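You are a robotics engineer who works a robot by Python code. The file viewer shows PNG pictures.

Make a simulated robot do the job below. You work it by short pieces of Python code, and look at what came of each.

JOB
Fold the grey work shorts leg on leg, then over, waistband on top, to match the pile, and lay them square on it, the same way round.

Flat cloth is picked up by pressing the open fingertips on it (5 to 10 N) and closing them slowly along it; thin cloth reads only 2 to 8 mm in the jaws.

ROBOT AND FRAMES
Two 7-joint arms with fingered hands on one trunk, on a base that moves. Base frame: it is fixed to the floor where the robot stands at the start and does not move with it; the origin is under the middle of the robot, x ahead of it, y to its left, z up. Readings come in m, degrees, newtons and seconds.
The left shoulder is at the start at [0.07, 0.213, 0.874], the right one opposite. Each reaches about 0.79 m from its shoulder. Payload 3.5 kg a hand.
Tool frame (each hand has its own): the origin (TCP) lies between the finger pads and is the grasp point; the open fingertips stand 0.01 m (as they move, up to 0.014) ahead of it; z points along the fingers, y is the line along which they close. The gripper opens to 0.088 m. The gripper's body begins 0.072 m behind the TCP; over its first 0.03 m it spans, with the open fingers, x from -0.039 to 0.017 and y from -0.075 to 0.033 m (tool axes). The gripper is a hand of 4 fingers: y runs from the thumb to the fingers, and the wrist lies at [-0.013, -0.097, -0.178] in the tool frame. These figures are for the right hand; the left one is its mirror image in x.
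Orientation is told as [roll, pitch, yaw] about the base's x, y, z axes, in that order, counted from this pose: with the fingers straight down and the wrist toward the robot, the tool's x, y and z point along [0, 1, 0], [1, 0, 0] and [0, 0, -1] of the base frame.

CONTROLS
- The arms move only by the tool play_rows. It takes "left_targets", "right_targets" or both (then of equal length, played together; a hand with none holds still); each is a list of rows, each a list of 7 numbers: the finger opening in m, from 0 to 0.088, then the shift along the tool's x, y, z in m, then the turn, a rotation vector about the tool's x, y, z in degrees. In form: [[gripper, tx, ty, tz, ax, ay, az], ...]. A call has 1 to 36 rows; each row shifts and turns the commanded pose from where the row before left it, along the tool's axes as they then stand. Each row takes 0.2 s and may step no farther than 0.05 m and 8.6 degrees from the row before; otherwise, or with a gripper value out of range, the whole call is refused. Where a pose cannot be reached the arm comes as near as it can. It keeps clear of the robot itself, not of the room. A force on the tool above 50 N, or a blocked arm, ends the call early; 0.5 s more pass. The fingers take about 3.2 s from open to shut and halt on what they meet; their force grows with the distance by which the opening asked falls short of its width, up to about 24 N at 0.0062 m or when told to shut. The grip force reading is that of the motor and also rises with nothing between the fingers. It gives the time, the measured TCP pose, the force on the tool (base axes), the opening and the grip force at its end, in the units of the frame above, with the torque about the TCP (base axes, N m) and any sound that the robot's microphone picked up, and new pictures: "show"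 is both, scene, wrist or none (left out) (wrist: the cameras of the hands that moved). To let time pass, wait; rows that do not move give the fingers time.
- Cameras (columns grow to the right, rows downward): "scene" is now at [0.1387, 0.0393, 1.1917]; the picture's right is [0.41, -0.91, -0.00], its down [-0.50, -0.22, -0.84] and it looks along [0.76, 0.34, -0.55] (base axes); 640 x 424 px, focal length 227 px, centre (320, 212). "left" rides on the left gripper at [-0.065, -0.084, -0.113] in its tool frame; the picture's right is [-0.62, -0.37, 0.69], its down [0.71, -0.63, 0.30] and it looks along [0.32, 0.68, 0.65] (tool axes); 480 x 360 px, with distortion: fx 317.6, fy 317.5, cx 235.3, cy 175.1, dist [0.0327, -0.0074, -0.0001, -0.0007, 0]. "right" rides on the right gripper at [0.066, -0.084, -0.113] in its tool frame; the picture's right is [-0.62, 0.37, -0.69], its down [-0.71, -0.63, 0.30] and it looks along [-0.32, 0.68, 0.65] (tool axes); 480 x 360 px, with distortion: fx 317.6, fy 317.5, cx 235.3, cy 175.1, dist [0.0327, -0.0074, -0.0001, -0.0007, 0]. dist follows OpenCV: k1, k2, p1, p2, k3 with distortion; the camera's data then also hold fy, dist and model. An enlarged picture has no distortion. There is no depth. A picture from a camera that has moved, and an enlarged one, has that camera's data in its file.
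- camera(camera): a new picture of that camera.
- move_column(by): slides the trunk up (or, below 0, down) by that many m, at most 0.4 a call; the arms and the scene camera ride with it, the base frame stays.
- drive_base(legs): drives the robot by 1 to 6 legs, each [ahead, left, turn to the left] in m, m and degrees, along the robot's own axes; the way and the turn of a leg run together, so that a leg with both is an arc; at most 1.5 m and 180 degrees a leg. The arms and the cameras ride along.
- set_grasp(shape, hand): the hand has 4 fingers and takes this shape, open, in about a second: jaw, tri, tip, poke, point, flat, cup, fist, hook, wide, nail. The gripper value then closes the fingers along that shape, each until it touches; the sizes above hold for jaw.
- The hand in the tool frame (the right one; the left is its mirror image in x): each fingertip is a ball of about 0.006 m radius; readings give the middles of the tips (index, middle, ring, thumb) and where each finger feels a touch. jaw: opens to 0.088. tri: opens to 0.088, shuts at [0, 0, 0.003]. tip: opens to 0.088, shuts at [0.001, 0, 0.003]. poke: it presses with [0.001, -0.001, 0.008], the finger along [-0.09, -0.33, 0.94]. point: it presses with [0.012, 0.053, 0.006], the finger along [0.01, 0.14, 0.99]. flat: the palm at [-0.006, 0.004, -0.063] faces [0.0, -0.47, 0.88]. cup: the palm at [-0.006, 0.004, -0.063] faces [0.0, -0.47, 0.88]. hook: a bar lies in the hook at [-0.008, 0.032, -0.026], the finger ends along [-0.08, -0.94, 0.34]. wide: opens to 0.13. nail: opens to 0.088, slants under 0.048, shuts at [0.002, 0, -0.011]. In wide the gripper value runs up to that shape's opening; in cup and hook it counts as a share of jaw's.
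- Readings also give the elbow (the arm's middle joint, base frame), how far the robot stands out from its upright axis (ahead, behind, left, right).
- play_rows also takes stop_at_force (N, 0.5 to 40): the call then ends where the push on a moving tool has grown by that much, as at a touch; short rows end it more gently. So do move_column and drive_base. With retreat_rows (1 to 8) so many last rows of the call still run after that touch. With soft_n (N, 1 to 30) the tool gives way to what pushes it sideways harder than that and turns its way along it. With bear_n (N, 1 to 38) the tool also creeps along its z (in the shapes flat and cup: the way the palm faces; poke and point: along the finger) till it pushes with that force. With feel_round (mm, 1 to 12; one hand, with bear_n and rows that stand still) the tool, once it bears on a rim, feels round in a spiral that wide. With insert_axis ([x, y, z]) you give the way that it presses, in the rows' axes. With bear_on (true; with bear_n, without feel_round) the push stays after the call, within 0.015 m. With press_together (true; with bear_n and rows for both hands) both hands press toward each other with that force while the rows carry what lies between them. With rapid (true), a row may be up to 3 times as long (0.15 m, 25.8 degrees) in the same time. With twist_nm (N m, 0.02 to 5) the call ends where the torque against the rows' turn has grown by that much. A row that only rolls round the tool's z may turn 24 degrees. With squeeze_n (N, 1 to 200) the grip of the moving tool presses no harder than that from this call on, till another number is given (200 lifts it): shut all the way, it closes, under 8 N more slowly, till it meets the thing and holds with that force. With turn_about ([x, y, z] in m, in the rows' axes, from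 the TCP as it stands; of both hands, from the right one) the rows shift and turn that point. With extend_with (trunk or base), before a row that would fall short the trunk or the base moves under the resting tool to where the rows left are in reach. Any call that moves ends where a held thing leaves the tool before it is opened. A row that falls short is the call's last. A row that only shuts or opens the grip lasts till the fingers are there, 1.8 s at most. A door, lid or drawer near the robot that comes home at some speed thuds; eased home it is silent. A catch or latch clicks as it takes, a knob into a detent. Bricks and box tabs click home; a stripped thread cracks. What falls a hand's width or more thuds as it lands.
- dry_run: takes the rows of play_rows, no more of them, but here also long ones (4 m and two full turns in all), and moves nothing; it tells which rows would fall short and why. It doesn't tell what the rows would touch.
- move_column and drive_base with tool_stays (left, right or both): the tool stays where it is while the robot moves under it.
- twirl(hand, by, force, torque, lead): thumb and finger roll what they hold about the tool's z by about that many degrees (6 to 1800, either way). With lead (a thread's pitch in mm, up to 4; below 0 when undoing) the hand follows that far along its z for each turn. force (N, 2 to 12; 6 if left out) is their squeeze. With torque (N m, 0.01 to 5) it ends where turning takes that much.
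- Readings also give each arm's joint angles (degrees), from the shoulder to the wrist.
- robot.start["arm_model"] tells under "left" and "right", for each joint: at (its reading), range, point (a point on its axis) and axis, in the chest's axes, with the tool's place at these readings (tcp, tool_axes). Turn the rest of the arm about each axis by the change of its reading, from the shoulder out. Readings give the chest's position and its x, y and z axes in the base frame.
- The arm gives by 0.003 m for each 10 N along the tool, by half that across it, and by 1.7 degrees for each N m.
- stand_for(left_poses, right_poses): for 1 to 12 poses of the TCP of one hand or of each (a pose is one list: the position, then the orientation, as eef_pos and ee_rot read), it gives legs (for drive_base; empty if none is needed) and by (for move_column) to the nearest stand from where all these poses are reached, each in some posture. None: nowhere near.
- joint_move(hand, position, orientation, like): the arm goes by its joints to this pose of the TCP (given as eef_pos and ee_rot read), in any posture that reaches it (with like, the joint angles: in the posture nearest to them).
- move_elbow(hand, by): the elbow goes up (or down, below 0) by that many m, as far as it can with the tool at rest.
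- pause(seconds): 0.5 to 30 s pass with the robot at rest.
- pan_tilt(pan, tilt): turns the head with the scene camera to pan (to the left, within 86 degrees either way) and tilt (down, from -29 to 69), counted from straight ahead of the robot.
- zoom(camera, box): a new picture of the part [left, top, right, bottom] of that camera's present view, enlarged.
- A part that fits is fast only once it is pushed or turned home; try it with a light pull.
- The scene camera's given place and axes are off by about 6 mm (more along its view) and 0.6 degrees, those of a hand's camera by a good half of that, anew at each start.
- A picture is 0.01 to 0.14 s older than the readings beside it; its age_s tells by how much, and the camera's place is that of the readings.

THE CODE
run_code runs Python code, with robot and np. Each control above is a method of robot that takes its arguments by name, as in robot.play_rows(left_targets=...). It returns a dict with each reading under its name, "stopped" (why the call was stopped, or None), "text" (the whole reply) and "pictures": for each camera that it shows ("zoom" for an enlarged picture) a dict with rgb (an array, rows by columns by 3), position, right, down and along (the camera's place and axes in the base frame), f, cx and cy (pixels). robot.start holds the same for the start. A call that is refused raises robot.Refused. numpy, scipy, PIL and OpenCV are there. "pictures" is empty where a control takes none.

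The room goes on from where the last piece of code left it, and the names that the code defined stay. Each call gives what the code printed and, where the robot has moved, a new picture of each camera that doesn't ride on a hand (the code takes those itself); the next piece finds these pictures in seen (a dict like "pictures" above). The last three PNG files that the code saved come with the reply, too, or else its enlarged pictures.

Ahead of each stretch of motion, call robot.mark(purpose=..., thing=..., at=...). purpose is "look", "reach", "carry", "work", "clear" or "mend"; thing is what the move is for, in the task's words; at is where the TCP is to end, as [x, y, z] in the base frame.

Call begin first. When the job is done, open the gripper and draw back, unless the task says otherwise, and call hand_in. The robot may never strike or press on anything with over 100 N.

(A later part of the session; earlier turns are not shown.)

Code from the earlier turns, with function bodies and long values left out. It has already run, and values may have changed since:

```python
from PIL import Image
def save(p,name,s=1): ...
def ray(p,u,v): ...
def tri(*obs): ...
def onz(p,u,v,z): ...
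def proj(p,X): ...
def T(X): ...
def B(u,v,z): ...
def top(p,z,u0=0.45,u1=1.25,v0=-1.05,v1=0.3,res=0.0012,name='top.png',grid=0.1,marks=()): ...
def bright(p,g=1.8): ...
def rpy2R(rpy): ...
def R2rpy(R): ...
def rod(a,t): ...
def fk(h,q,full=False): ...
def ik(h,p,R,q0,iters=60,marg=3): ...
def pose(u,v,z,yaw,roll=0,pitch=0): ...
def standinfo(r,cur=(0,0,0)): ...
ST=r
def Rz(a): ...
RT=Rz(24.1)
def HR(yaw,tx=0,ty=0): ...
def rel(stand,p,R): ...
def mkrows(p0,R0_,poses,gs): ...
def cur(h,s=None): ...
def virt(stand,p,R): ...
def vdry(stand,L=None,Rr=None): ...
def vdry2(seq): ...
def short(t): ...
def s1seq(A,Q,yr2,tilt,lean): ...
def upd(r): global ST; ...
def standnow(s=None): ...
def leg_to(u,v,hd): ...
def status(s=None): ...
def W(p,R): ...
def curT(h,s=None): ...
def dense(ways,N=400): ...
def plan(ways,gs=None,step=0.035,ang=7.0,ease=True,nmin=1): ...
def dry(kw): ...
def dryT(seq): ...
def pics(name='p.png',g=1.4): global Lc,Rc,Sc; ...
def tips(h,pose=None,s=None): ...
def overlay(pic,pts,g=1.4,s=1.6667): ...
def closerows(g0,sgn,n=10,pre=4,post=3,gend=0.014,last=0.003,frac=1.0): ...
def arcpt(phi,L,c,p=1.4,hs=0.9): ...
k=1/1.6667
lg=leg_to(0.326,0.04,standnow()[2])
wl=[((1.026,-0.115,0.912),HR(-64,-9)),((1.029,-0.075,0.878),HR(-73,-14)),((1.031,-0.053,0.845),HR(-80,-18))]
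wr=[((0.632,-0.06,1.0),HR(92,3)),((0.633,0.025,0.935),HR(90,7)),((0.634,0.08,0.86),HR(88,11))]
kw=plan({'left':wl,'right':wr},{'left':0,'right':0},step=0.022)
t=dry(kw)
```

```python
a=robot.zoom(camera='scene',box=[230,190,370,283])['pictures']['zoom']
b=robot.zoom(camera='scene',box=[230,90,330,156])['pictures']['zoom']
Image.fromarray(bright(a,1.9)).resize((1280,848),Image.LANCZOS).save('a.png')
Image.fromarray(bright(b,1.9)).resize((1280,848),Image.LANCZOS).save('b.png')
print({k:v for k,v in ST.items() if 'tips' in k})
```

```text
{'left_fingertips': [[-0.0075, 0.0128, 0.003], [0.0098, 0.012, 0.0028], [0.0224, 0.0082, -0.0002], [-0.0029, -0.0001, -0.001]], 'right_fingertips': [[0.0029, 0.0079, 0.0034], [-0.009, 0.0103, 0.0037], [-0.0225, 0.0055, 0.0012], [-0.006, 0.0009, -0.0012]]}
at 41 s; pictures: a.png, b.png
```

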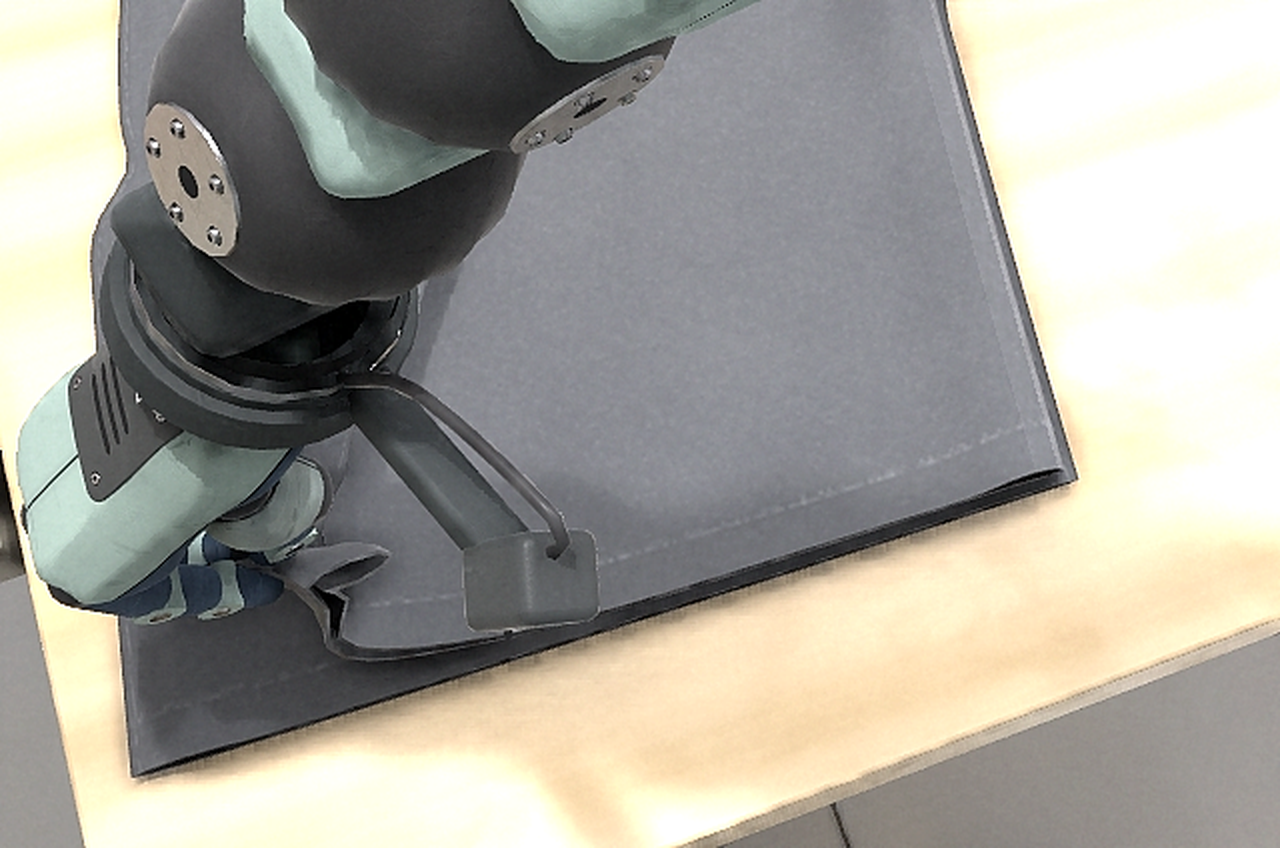

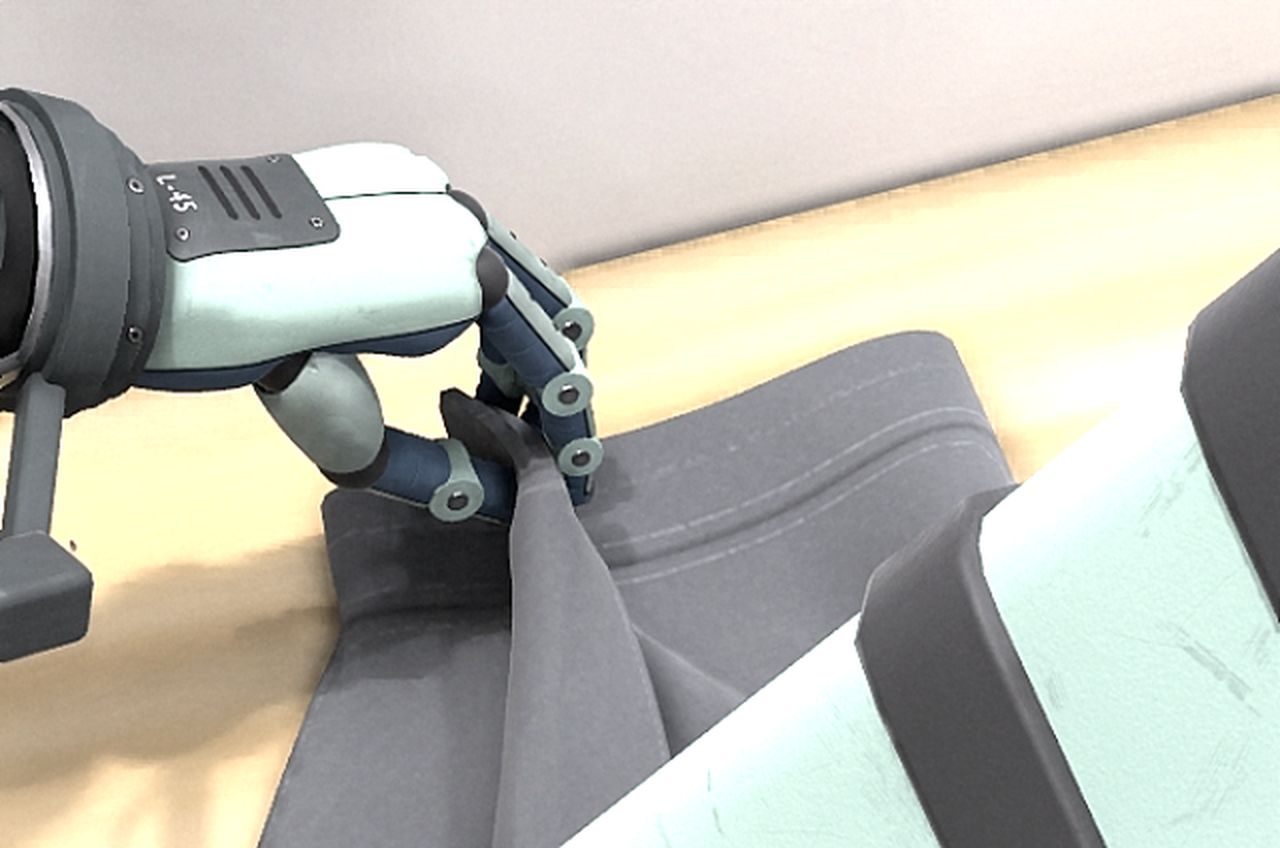

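```python
a=robot.zoom(camera='left',box=[200,0,480,300])['pictures']['zoom']
b=robot.zoom(camera='right',box=[130,170,383,360])['pictures']['zoom']
c=robot.zoom(camera='scene',box=[225,115,345,235])['pictures']['zoom']
Image.fromarray(np.hstack([bright(a,2.0),bright(b,2.2)])).resize((1600,600),Image.LANCZOS).save('a.png')
Image.fromarray(bright(c,2.0)).resize((1280,848),Image.LANCZOS).save('b.png')
```

```text
at 41 s; pictures: a.png, b.png
```

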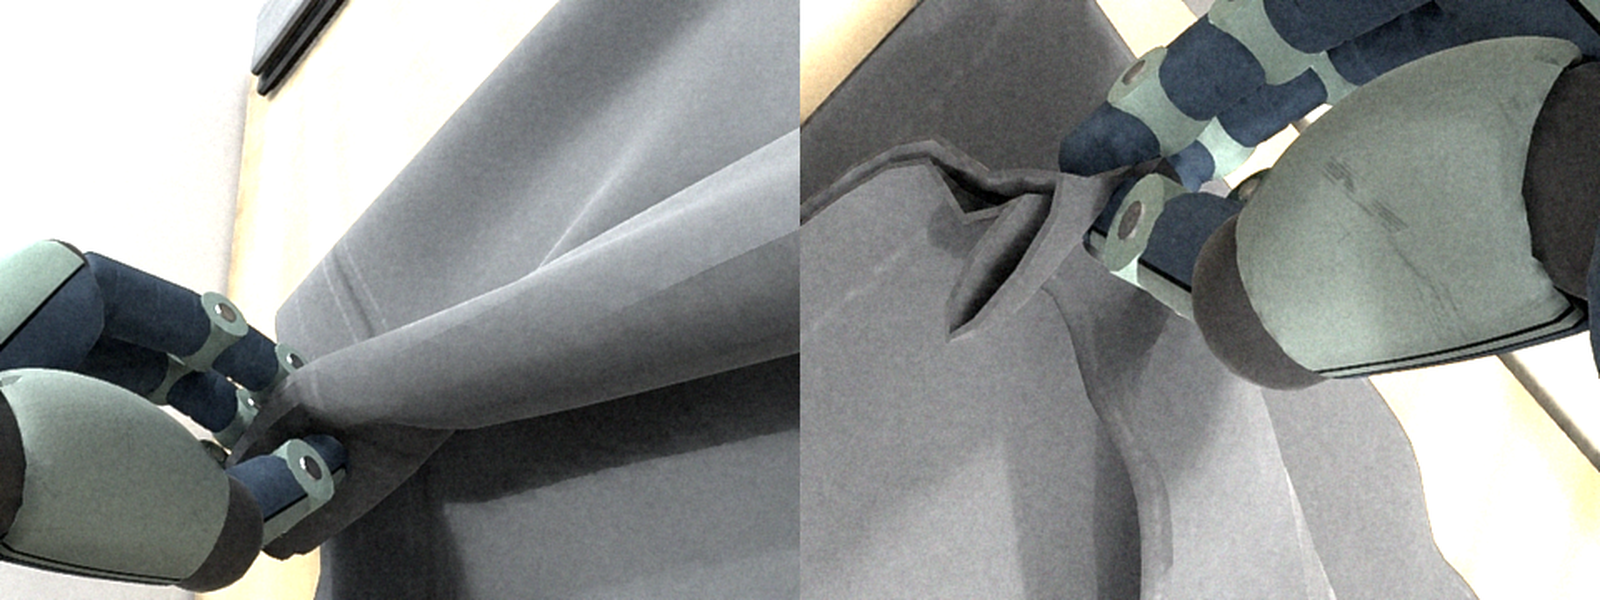

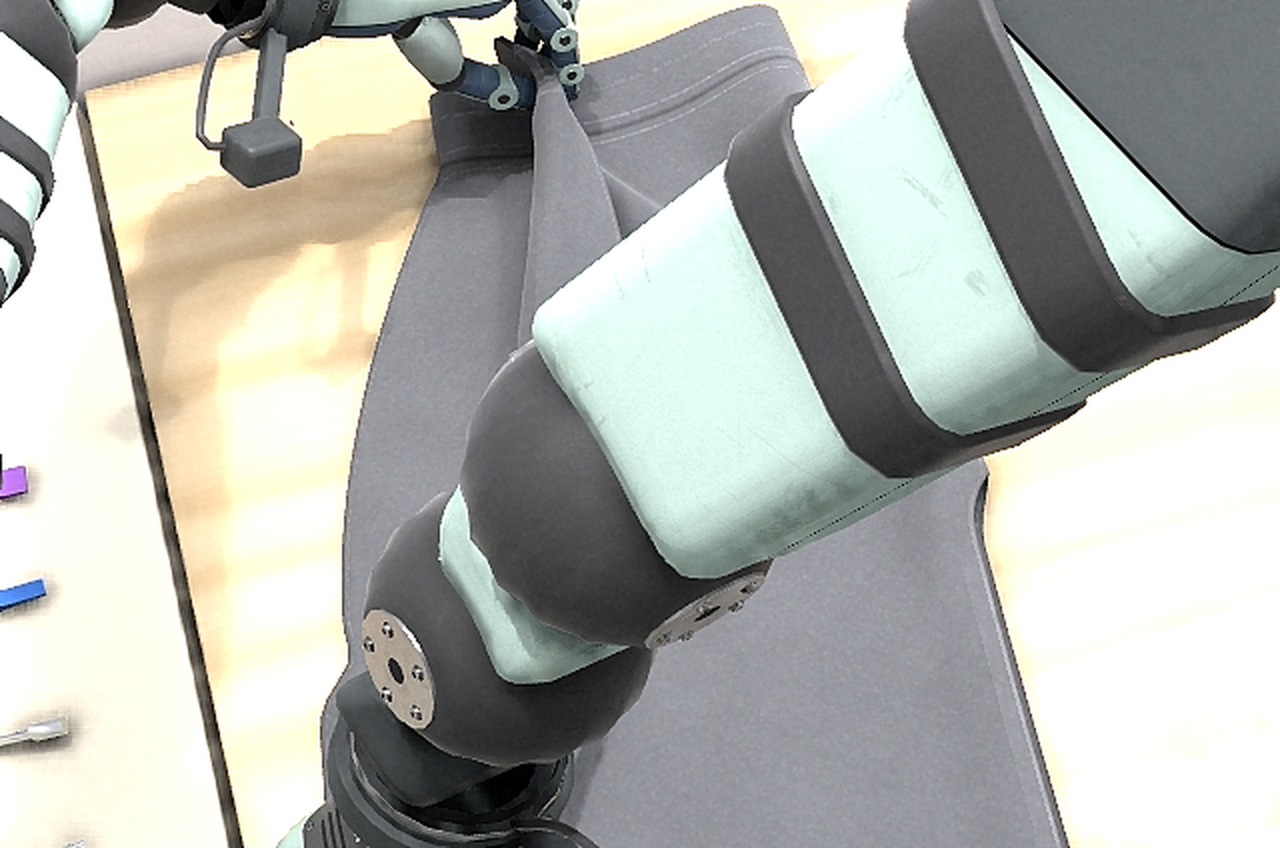

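```python
kw=plan({'left':[((1.031,-0.049,0.835),HR(-80,-20))],'right':[((0.630,0.096,0.832),HR(88,11))]},{'left':0,'right':0},step=0.015,ease=False,nmin=3)
def cat(*ks):
    out={}
    for k_ in ks:
        for n,v in k_.items(): out[n]=out.get(n,[])+v
    return out
def seqrows(h,poses,gs): return mkrows(*curT(h),[(np.array(p,float),R) for p,R in poses],gs)
PL=[];PR=[];G=[]
pl,Rl=curT('left');pr,Rr_=curT('right')
for f in (0.35,0.75,1.0):
    PL.append((pl+f*(np.array([1.031,-0.049,0.835])-pl),HR(-80,-18-2*f)));PR.append((pr+f*(np.array([0.630,0.096,0.832])-pr),HR(88,11)));G.append(0)
kw=dict(left_targets=seqrows('left',PL,G),right_targets=seqrows('right',PR,G))
# release and sweep
dv=[0.001,0.003,0.006,0.010,0.017,0.027,0.039,0.052,0.065,0.075,0.082,0.085]
dz=[0,0,0,0,0,0.001,0.003,0.007,0.014,0.024,0.036,0.045]
gg=[0.016,0.022,0.028,0.034,0.04,0.045,0.05,0.055,0.06,0.06,0.06,0.06]
PL2=[(np.array([1.031,-0.049+a_,0.835+b_]),HR(-80,-20+5*i/11)) for i,(a_,b_) in enumerate(zip(dv,dz))]
PR2=[(np.array([0.630+0.01*i/11,0.096+a_*0.85,0.832+b_]),HR(88-4*i/11,11-14*i/11)) for i,(a_,b_) in enumerate(zip(dv,dz))]
t=dry(dict(left_targets=seqrows('left',PL+PL2,G+gg),right_targets=seqrows('right',PR+PR2,G+gg)));print(t)
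if t.startswith('every'):
    upd(robot.play_rows(**kw,show='none'));status()
    robot.mark(purpose='clear',thing='grey work shorts: let go of the folded leg',at=list(B(*PR2[-1][0])))
    upd(robot.play_rows(left_targets=seqrows('left',PL2,gg),right_targets=seqrows('right',PR2,gg),show='none'));status()
    pics()
```

```text
every row is in reach
t 42.6 stopped None stand (np.float64(0.3211), np.float64(0.0411), -20.2, 1.1307)
left tcp [ 1.0311 -0.0484  0.8348] rpy [  0.  -20.2 -80.2] F [-1.   0.2  0. ] w 0.0089 gf 23.9 elb [0.746 0.181 1.047] q [77.3, 16.2, 44.9, 16.3, -28.2, -51.5, -65.1]
right tcp [0.6298 0.0961 0.8333] rpy [ 0.2 11.4 87.7] F [ 1.6 -1.4  0.2] w 0.0037 gf 23.9 elb [ 0.595 -0.168  1.232] q [114.7, -16.8, 58.5, 105.7, 21.9, -6.4, -72.7]
t 46.3 stopped None stand (np.float64(0.3211), np.float64(0.0411), -20.2, 1.1309)
left tcp [1.03   0.0352 0.88  ] rpy [ -0.2 -15.  -80. ] F [-0.2 -0.   0.2] w 0.0588 gf 0.1 elb [0.759 0.243 1.121] q [93.7, 27.0, 20.7, 35.4, -44.1, -44.8, -51.0]
right tcp [0.6406 0.1685 0.8765] rpy [-0.1 -3.1 84.3] F [-0.1 -0.6  0.1] w 0.0629 gf 0.1 elb [ 0.598 -0.172  1.225] q [112.4, -15.9, 63.9, 103.3, 15.3, -1.6, -70.5]
at 46 s; pictures: scene, p.png, s.png
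```

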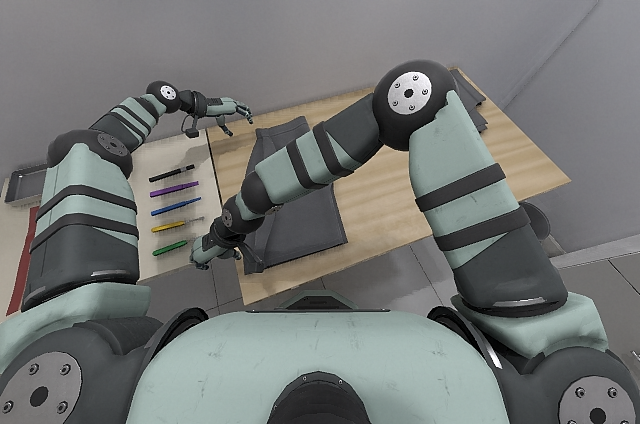

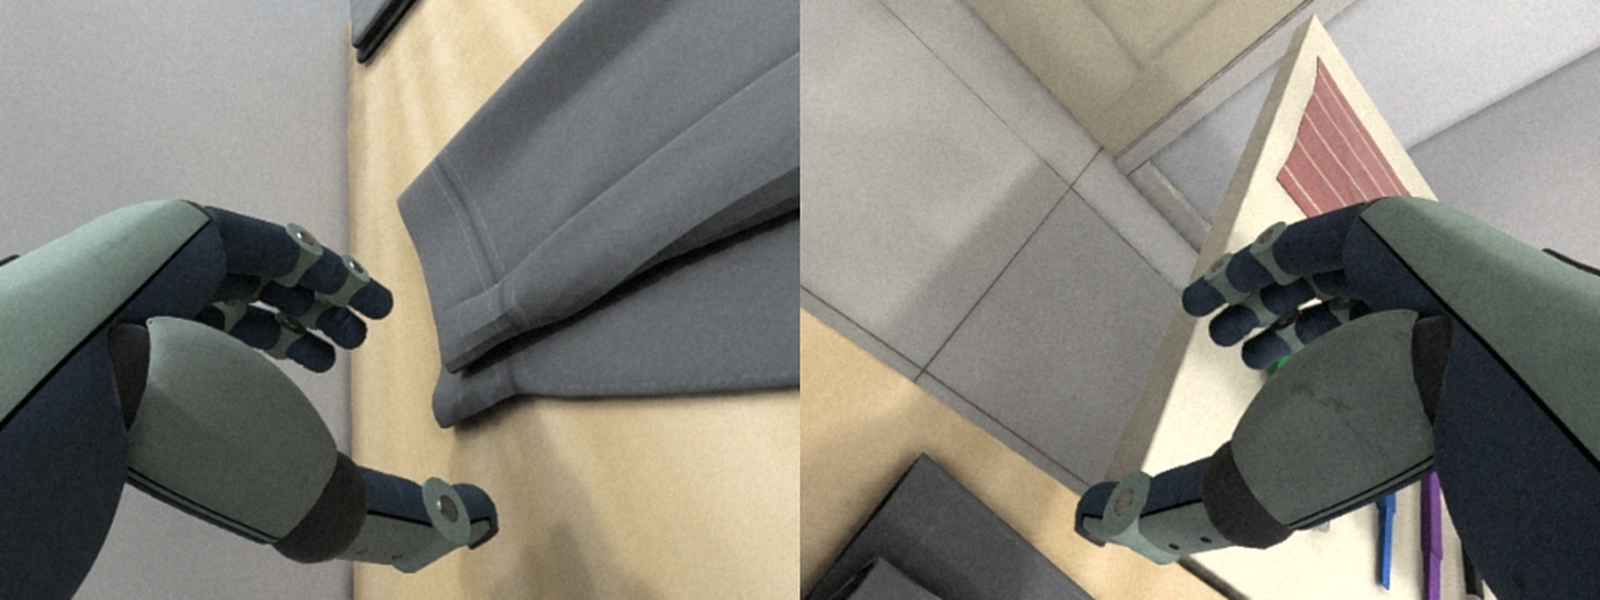

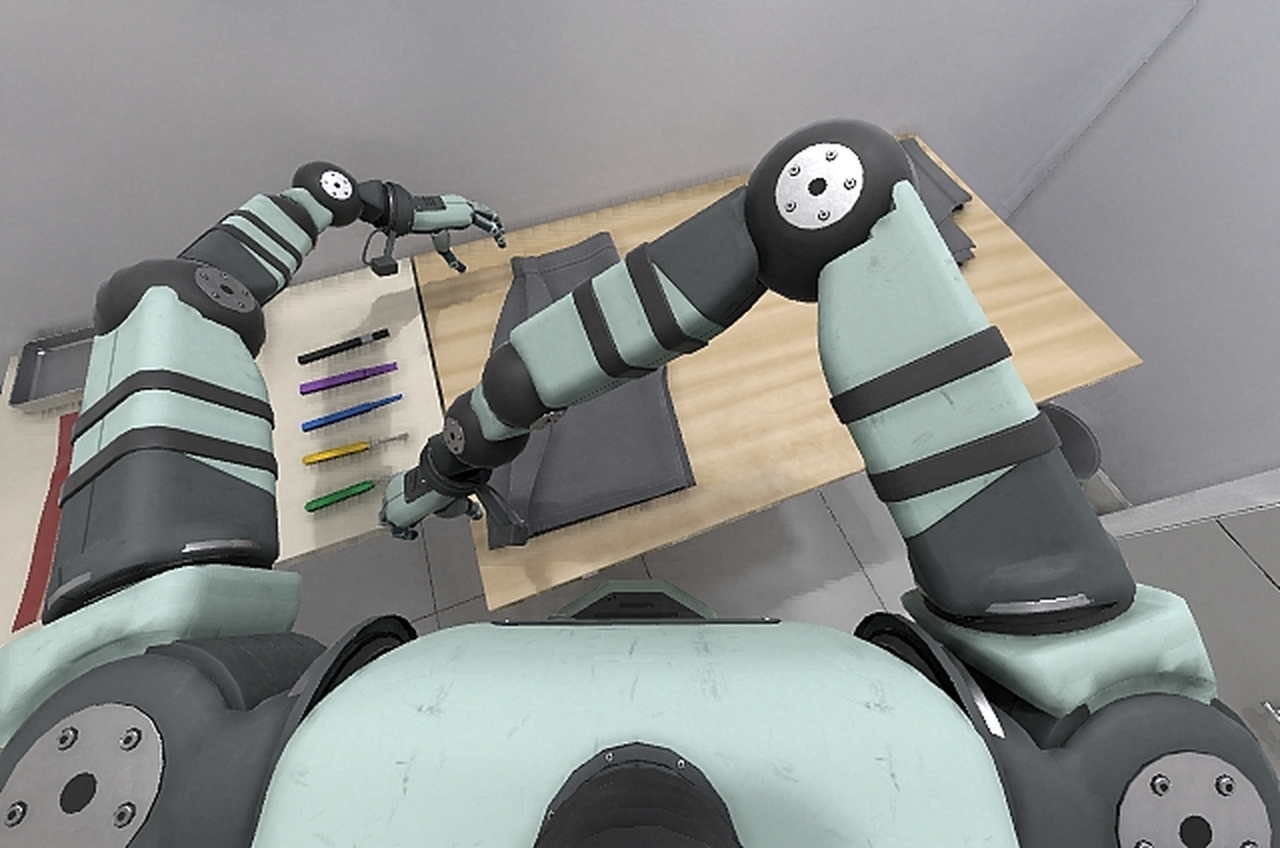

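```python
a=robot.zoom(camera='scene',box=[220,205,330,278])['pictures']['zoom']
b=robot.zoom(camera='scene',box=[225,108,335,181])['pictures']['zoom']
c=robot.zoom(camera='left',box=[220,40,480,270])['pictures']['zoom']
Image.fromarray(bright(a,2.0)).resize((1280,848),Image.LANCZOS).save('a.png')
Image.fromarray(bright(b,2.0)).resize((1280,848),Image.LANCZOS).save('b.png')
Image.fromarray(bright(c,2.0)).resize((1200,900),Image.LANCZOS).save('c.png')
Za,Zb,Zc=a,b,c
```

```text
at 46 s; pictures: a.png, b.png, c.png
```

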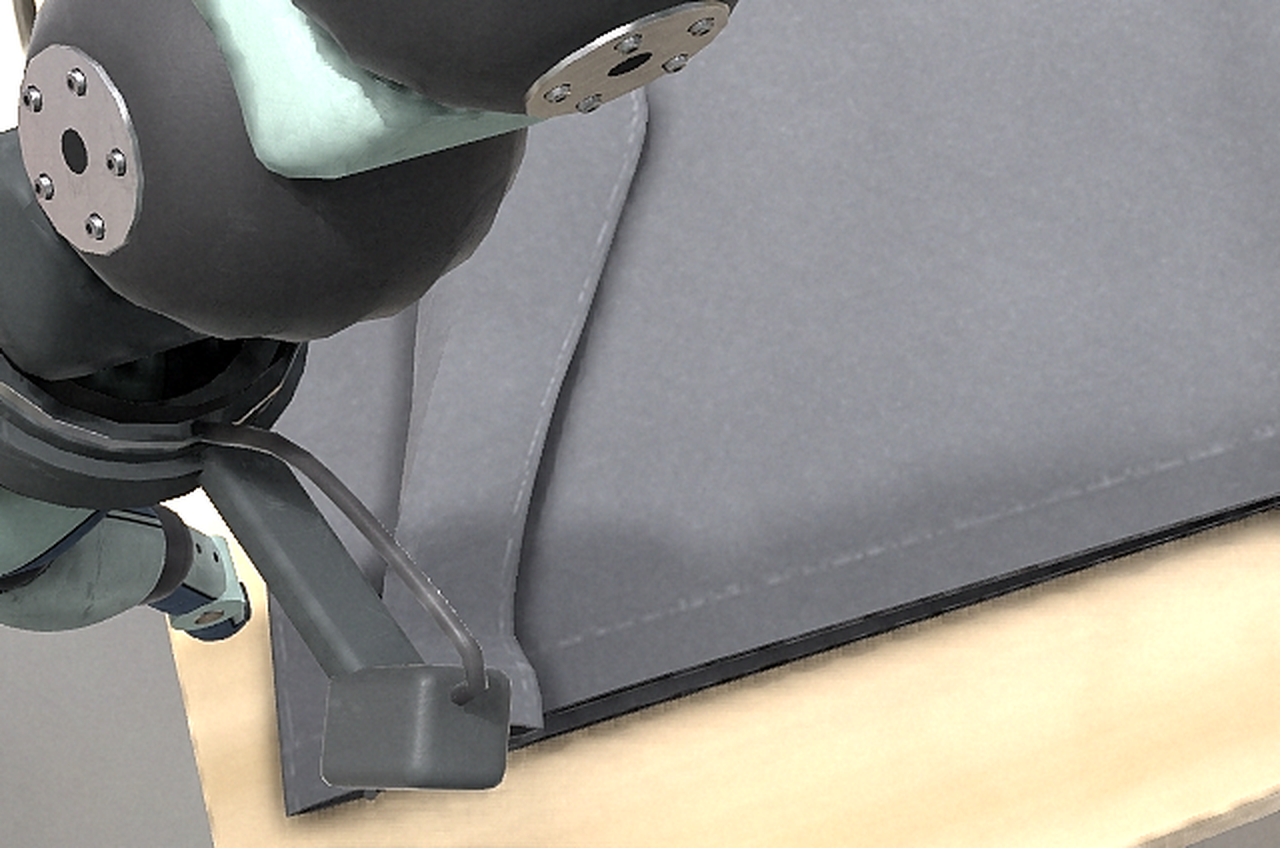

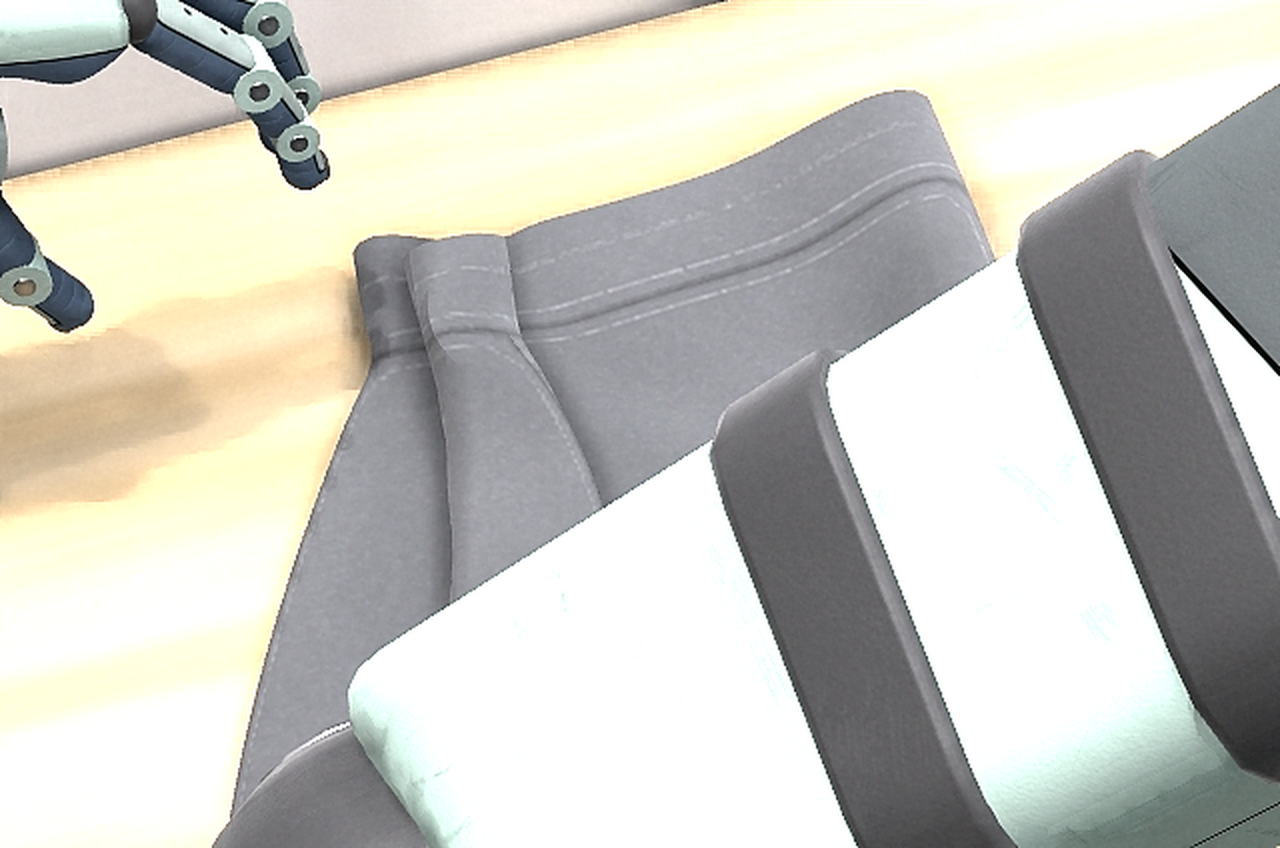

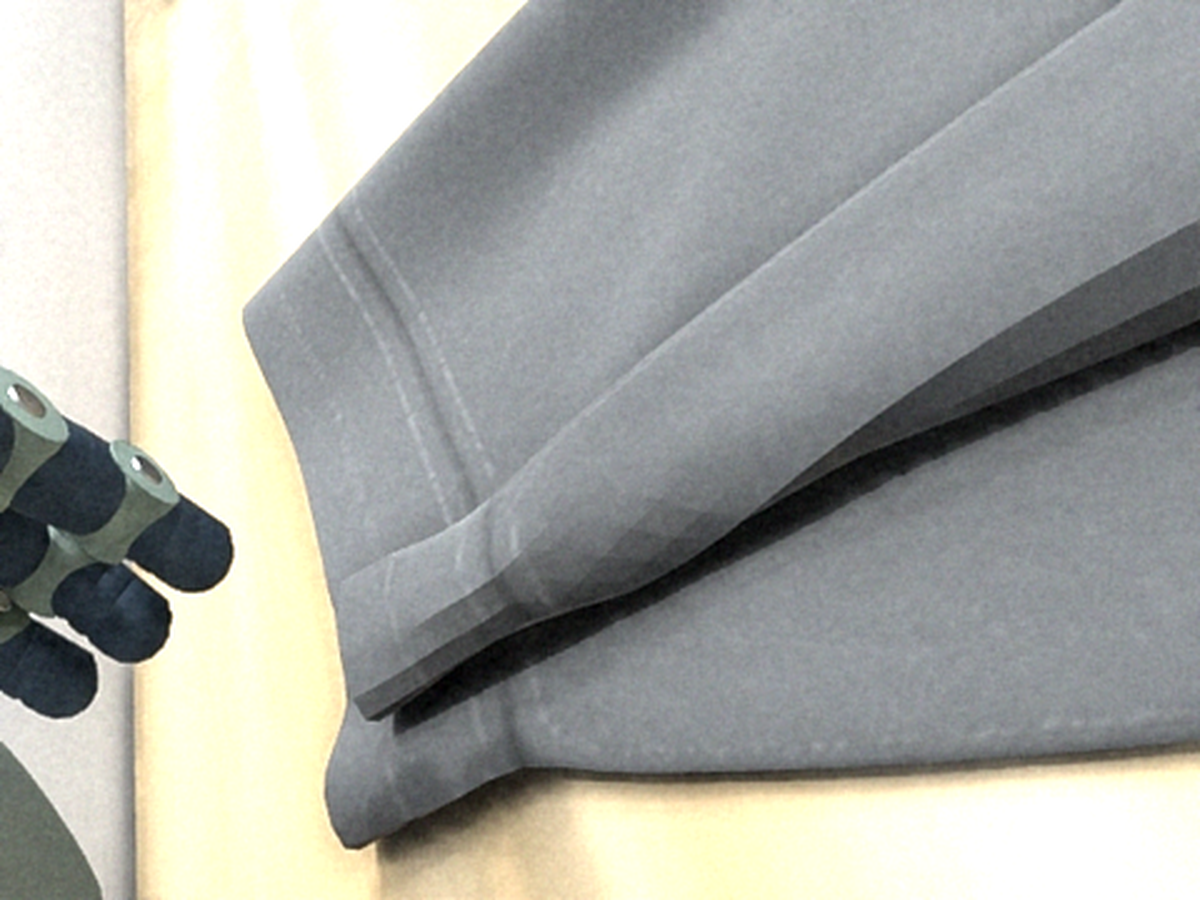

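```python
def P2(p,a,b,z,s=2): return T(onz(p,(a+.5)/s-.5,(b+.5)/s-.5,z)).round(3)
print('free edge');[print(P2(Za,a,b,0.814)) for a,b in [(540,725),(515,620),(560,380),(648,120)]];[print(P2(Zb,a,b,0.818)) for a,b in [(600,500),(520,333),(510,237)]]
[print('L',P2(Zc,a,b,0.815,2.5)) for a,b in [(1120,3),(900,165),(700,325),(490,505)]]
print('fold');[print(P2(Za,a,b,0.818)) for a,b in [(385,590),(417,305)]];[print(P2(Zb,a,b,0.82)) for a,b in [(450,600),(432,345),(408,255)]]
[print('L',P2(Zc,a,b,0.812,2.5)) for a,b in [(1198,322),(900,440),(600,600)]]
print('bottom edge');[print(P2(Za,a,b,0.806)) for a,b in [(288,815)]];[print(P2(Zb,a,b,0.806)) for a,b in [(235,810),(300,550),(372,362)]]
[print('L',P2(Zc,a,b,0.806,2.5)) for a,b in [(1198,748),(900,768),(530,768)]]
for n,o in dict(flapWB=[(Zb,255,118.5),(Zc,342/2.5,578/2.5)],flapWBseam=[(Zb,260,166.5),(Zc,490/2.5,505/2.5)],foldtop=[(Zb,461,46),(Zc,245/2.5,315/2.5)]).items():
    x,e=tri(*o);print(n,T(x).round(3),e)
```

```text
free edge
[0.604 0.09  0.814]
[0.629 0.089 0.814]
[0.681 0.066 0.814]
[0.739 0.028 0.814]
[ 0.962 -0.036  0.818]
[ 1.031 -0.031  0.818]
[ 1.069 -0.038  0.818]
L [ 0.899 -0.051  0.815]
L [ 0.934 -0.055  0.815]
L [ 0.974 -0.057  0.815]
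L [ 1.026 -0.055  0.815]
fold
[0.644 0.115 0.818]
[0.709 0.092 0.818]
[0.94  0.012 0.82 ]
[ 1.033 -0.005  0.82 ]
[ 1.07  -0.007  0.82 ]
L [0.924 0.004 0.812]
L [ 0.96  -0.009  0.812]
L [ 1.014 -0.019  0.812]
bottom edge
[0.606 0.149 0.806]
[0.903 0.085 0.806]
[0.985 0.048 0.806]
[1.047 0.013 0.806]
L [0.957 0.05  0.806]
L [0.986 0.033 0.806]
L [ 1.04  -0.003  0.806]
flapWB [ 1.047 -0.036  0.839] [0.0005, 0.0005]
flapWBseam [ 1.015 -0.03   0.834] [0.0007, 0.0007]
foldtop [ 1.069 -0.169  0.832] [0.0001, 0.0001]
at 46 s; pictures: none, as the robot has not moved
```

```python
TL=np.array([0.005,0.0497,0.0028]);TR=np.array([0.0003,-0.0503,0.0006])
def attip(q,R,tip): return (np.array(q,float)-R@tip,R)
RLs=HR(-98,25);RRs=HR(72,-25)
print(RLs[:,2],RRs[:,2])
wl=[attip((0.96,-0.045,0.875),HR(-90,8),TL),attip((0.905,-0.07,0.84),RLs,TL)]
wr=[attip((0.68,0.06,0.875),HR(78,-15),TR),attip((0.712,0.015,0.84),RRs,TR)]
A=standnow()
seq=[(A,a_,b_) for a_,b_ in zip(wl,wr)]+[(A,attip((0.905,-0.07,0.817),RLs,TL),attip((0.712,0.015,0.817),RRs,TR)),(A,attip((0.955,0.07,0.83),RLs,TL),attip((0.76,0.145,0.83),RRs,TR)),(A,attip((0.96,0.095,0.86),RLs,TL),attip((0.765,0.16,0.86),RRs,TR))]
print(dryT(seq))
kw=plan({'left':wl,'right':wr},{'left':[0.059,0.078,0.088],'right':[0.063,0.078,0.088]},step=0.025,ang=6);t=dry(kw);print(len(kw['left_targets']),t)
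for h in ('left','right'):
    a_,b_=proj(Zb,np.array([RT@q for q in tips(h)]));print(h,(a_*2).round(),(b_*2).round())
```

```text
[ 0.05881709  0.41850537 -0.90630779] [ 0.13059623  0.40193385 -0.90630779]
every row is in reach
10 every row is in reach
left [360. 339. 314. 125.] [171. 141. 102. 309.]
right [-185. -187. -196.  181.] [1816. 1746. 1680. 1709.]
at 46 s; pictures: scene
```

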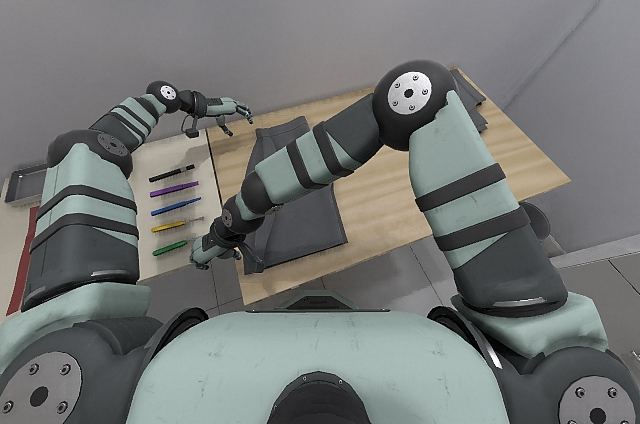

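```python
a_,b_=proj(Za,np.array([RT@q for q in tips('right')]));print((a_*2).round(),(b_*2).round(),'actual thumb ~ (222,612)')
robot.mark(purpose='mend',thing='grey work shorts: smooth out the turned-back side seam',at=list(B(*attip((0.765,0.16,0.86),RRs,TR)[0])))
upd(robot.play_rows(**kw,show='none'));status()
pics()
tl=tips('left');tr=tips('right');tl[:,2]=0.81;tr[:,2]=0.81
Image.fromarray(np.hstack([overlay(Lc,tl,1.7),overlay(Rc,tr,1.7)])).save('p.png')
```

```text
[-127. -129. -138.  239.] [689. 620. 553. 582.] actual thumb ~ (222,612)
t 49.2 stopped None stand (np.float64(0.3211), np.float64(0.0411), -20.2, 1.131)
left tcp [ 0.9072 -0.0254  0.8631] rpy [  0.4  25.  -97.8] F [-0.2  0.1 -0.1] w 0.0806 gf 0.1 elb [0.706 0.084 1.238] q [116.9, -9.2, -9.1, 68.6, -31.5, -39.8, -51.0]
right tcp [0.7252 0.0566 0.8617] rpy [ -0.1 -25.   71.6] F [ 0.3 -0.1  0.6] w 0.0862 gf 0.0 elb [ 0.579 -0.32   1.151] q [97.3, 12.3, 52.4, 105.7, -8.5, -0.2, -92.9]
at 50 s; pictures: scene, s.png, p.png
```

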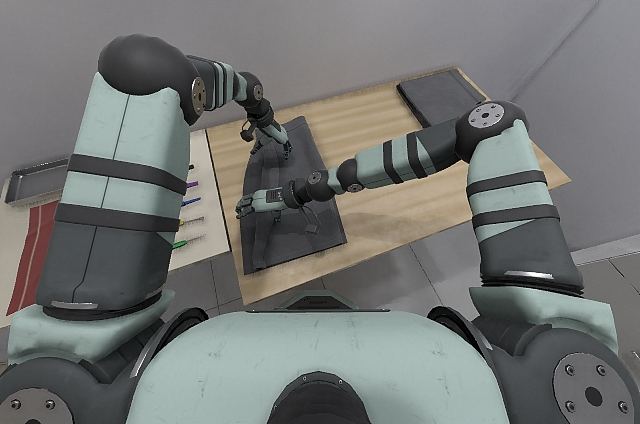

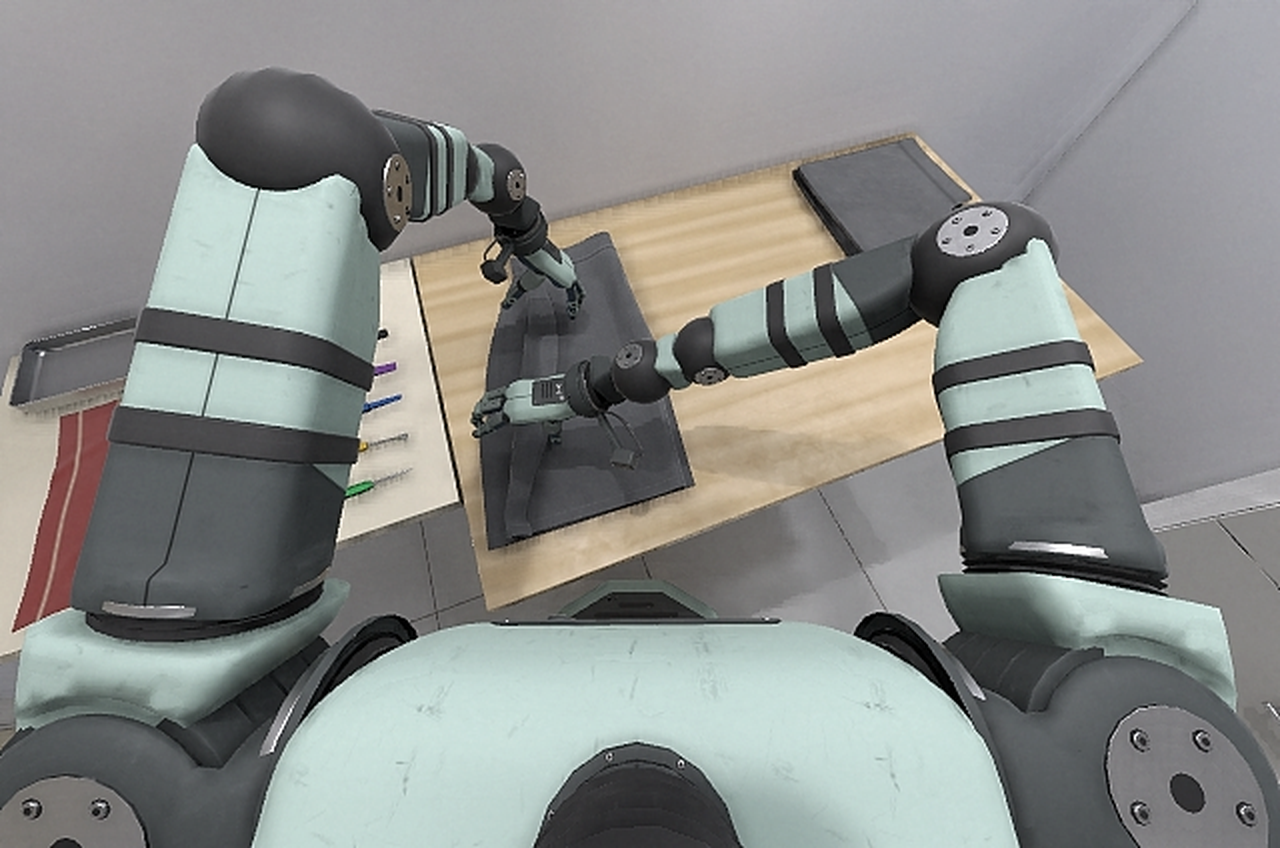

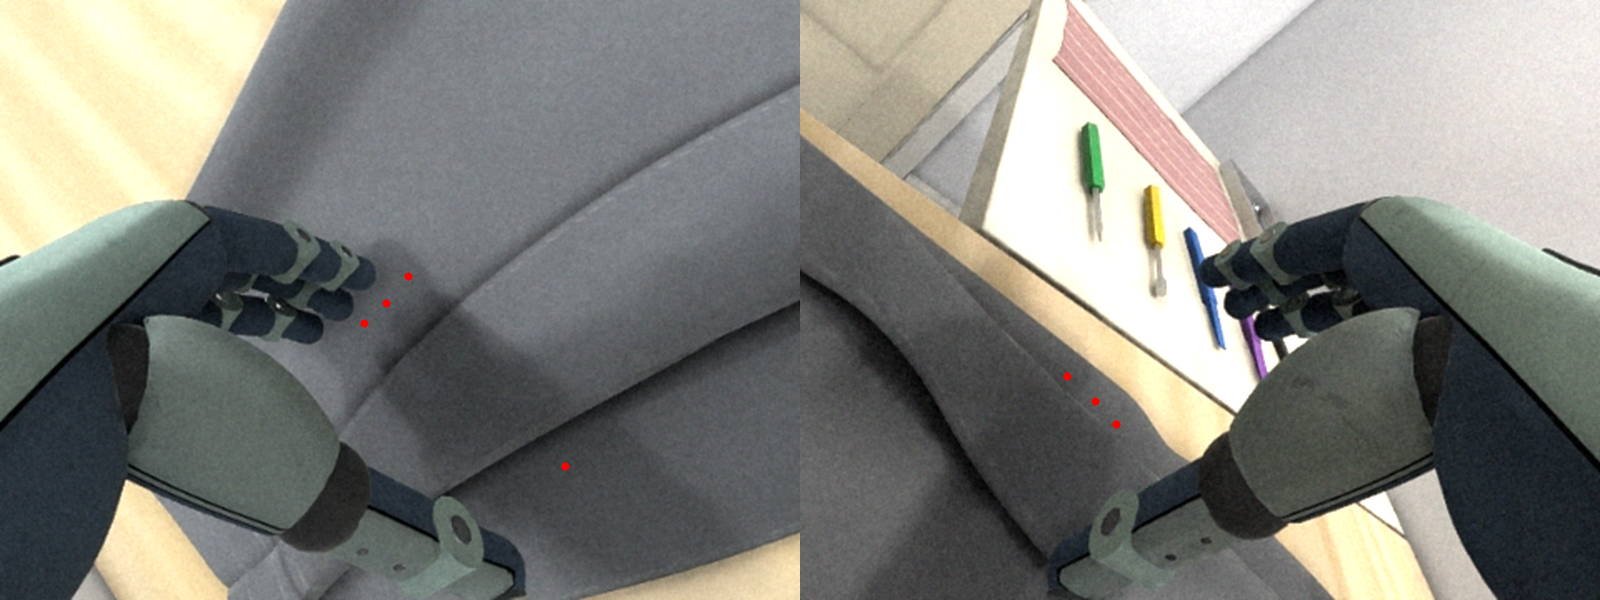

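```python
s=1.6667
for a_,b_ in [(800,272),(860,310),(940,410),(1000,505),(1050,560)]: print('R edge',P2(Rc,a_-800,b_,0.816,s))
for a_,b_ in [(345,415),(465,302),(600,195),(800,85)]: print('L edge',P2(Lc,a_,b_,0.814,s))
for a_,b_ in [(440,490),(620,390),(800,300)]: print('L fold',P2(Lc,a_,b_,0.815,s))
for a_,b_ in [(585,592),(800,535)]: print('L bottom',P2(Lc,a_,b_,0.806,s))
print(tips('left').round(3),tips('right').round(3))
kw=plan({'left':[attip((0.906,-0.072,0.824),RLs,TL)],'right':[attip((0.714,0.013,0.824),RRs,TR)]},{'left':0.088,'right':0.088},step=0.008,ease=False)
upd(robot.play_rows(**kw,show='none'));status()
upd(robot.play_rows(left_targets=[[0.088,0,0,0,0,0,0]]*10,right_targets=[[0.088,0,0,0,0,0,0]]*10,bear_n=2.5,show='none'));status()
print(tips('left').round(4),tips('right').round(4))
pics(g=1.7)
```

```text
R edge [0.641 0.078 0.816]
R edge [0.656 0.076 0.816]
R edge [0.684 0.057 0.816]
R edge [0.707 0.037 0.816]
R edge [0.725 0.028 0.816]
L edge [ 0.959 -0.056  0.814]
L edge [ 0.889 -0.041  0.814]
L edge [ 0.833 -0.025  0.814]
L edge [0.781 0.001 0.814]
L fold [ 0.951 -0.007  0.815]
L fold [0.88  0.018 0.815]
L fold [0.829 0.037 0.815]
L bottom [0.945 0.05  0.806]
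L bottom [0.883 0.078 0.806]
[[ 0.896 -0.068  0.841]
 [ 0.911 -0.07   0.839]
 [ 0.924 -0.073  0.841]
 [ 0.913  0.02   0.883]] [[0.734 0.102 0.882]
 [0.749 0.098 0.881]
 [0.761 0.092 0.882]
 [0.71  0.014 0.839]]
t 52.7 stopped None stand (np.float64(0.3211), np.float64(0.0411), -20.2, 1.1257)
left tcp [ 0.9069 -0.028   0.8478] rpy [ -0.2  25.1 -98.1] F [-0.1  0.2  0. ] w 0.0805 gf 0.1 elb [0.71  0.083 1.223] q [114.9, -9.1, -8.8, 66.8, -31.1, -40.2, -50.8]
right tcp [0.7281 0.0569 0.8455] rpy [ -0.  -25.   72.1] F [-0.1 -0.3  0.2] w 0.0862 gf 0.2 elb [ 0.58  -0.318  1.136] q [95.4, 11.8, 52.3, 103.5, -8.7, -1.5, -94.3]
t 55.0 stopped None stand (np.float64(0.3211), np.float64(0.0411), -20.2, 1.1257)
left tcp [ 0.908  -0.0235  0.8385] rpy [ -0.2  25.  -98.1] F [0.  0.1 0.3] w 0.0805 gf 0.1 elb [0.711 0.084 1.218] q [113.9, -8.9, -9.2, 66.8, -31.0, -39.3, -51.5]
right tcp [0.7289 0.0597 0.8386] rpy [  0.  -24.9  72.1] F [-0.1 -0.3  0.3] w 0.0862 gf 0.0 elb [ 0.582 -0.315  1.131] q [94.4, 11.0, 52.0, 102.4, -9.1, -1.4, -94.7]
[[ 0.8966 -0.0662  0.8163]
 [ 0.911  -0.0679  0.8147]
 [ 0.9245 -0.0713  0.8158]
 [ 0.9143  0.0219  0.8589]] [[0.7376 0.1051 0.8584]
 [0.7527 0.1011 0.8578]
 [0.7648 0.0958 0.8592]
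 [0.7145 0.017  0.8164]]
at 55 s; pictures: scene, p.png, s.png
```

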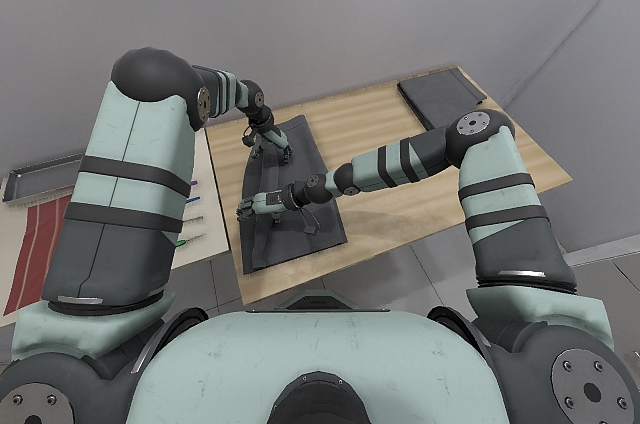

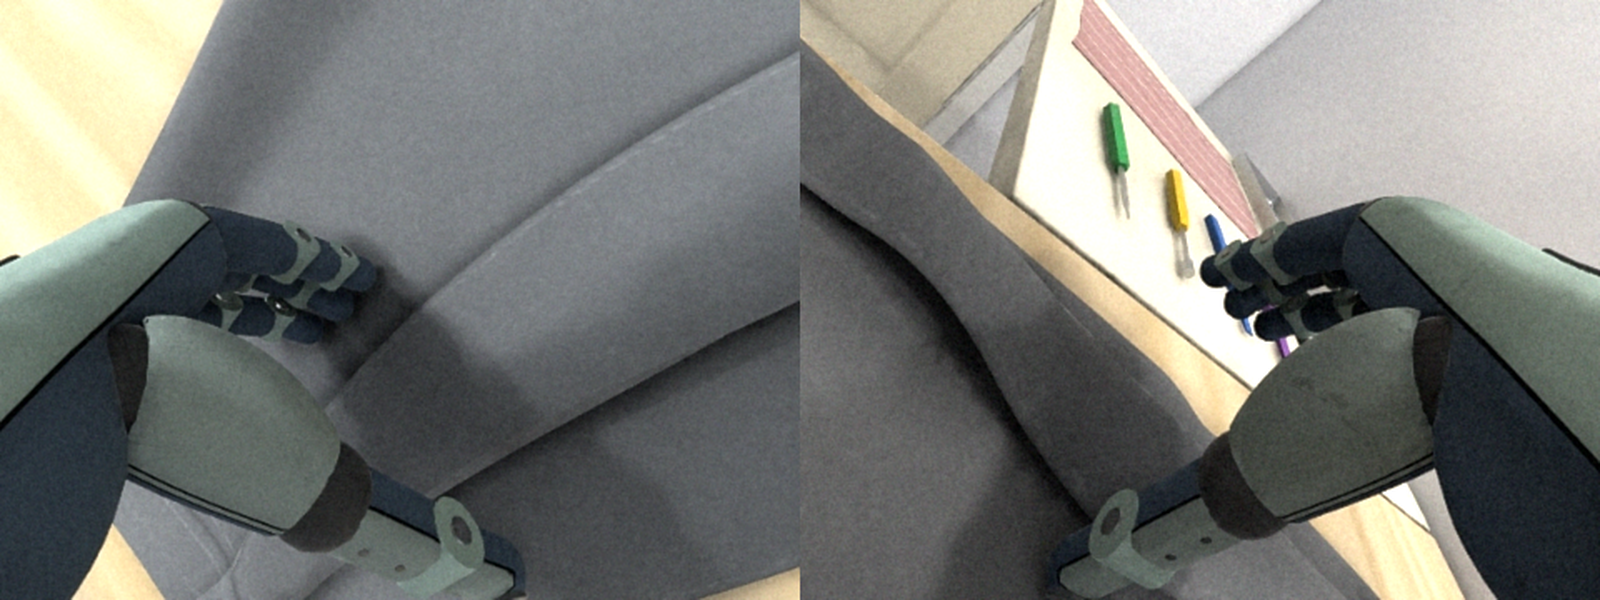

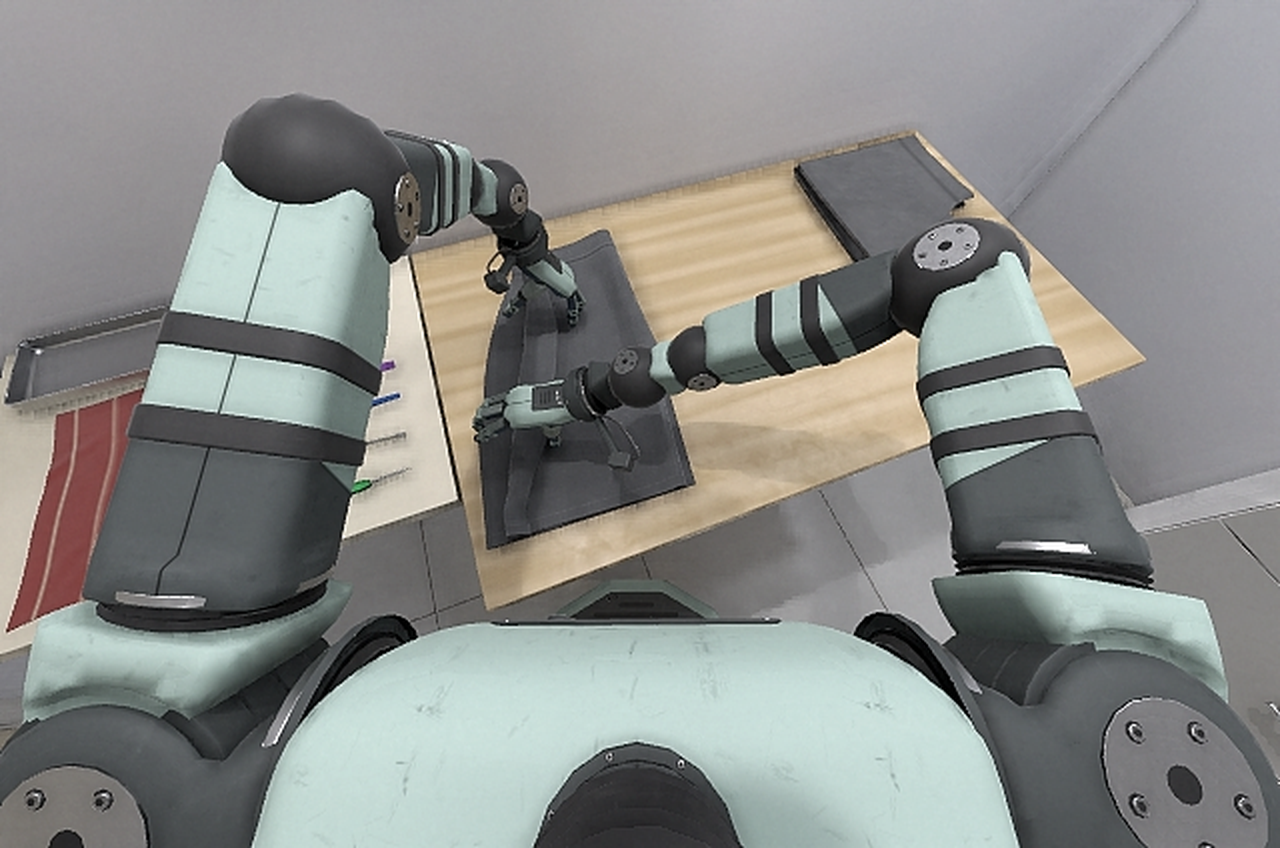

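```python
a=robot.zoom(camera='left',box=[160,120,280,240])['pictures']['zoom']
b=robot.zoom(camera='right',box=[100,260,233,360])['pictures']['zoom']
Image.fromarray(np.hstack([bright(a,2.5),bright(b,2.8)])).resize((1600,600),Image.LANCZOS).save('a.png')
c=robot.zoom(camera='scene',box=[230,135,340,280])['pictures']['zoom']
Image.fromarray(bright(c,2.2)).resize((1280,848),Image.LANCZOS).save('b.png')
```

```text
at 58 s; pictures: a.png, b.png
```

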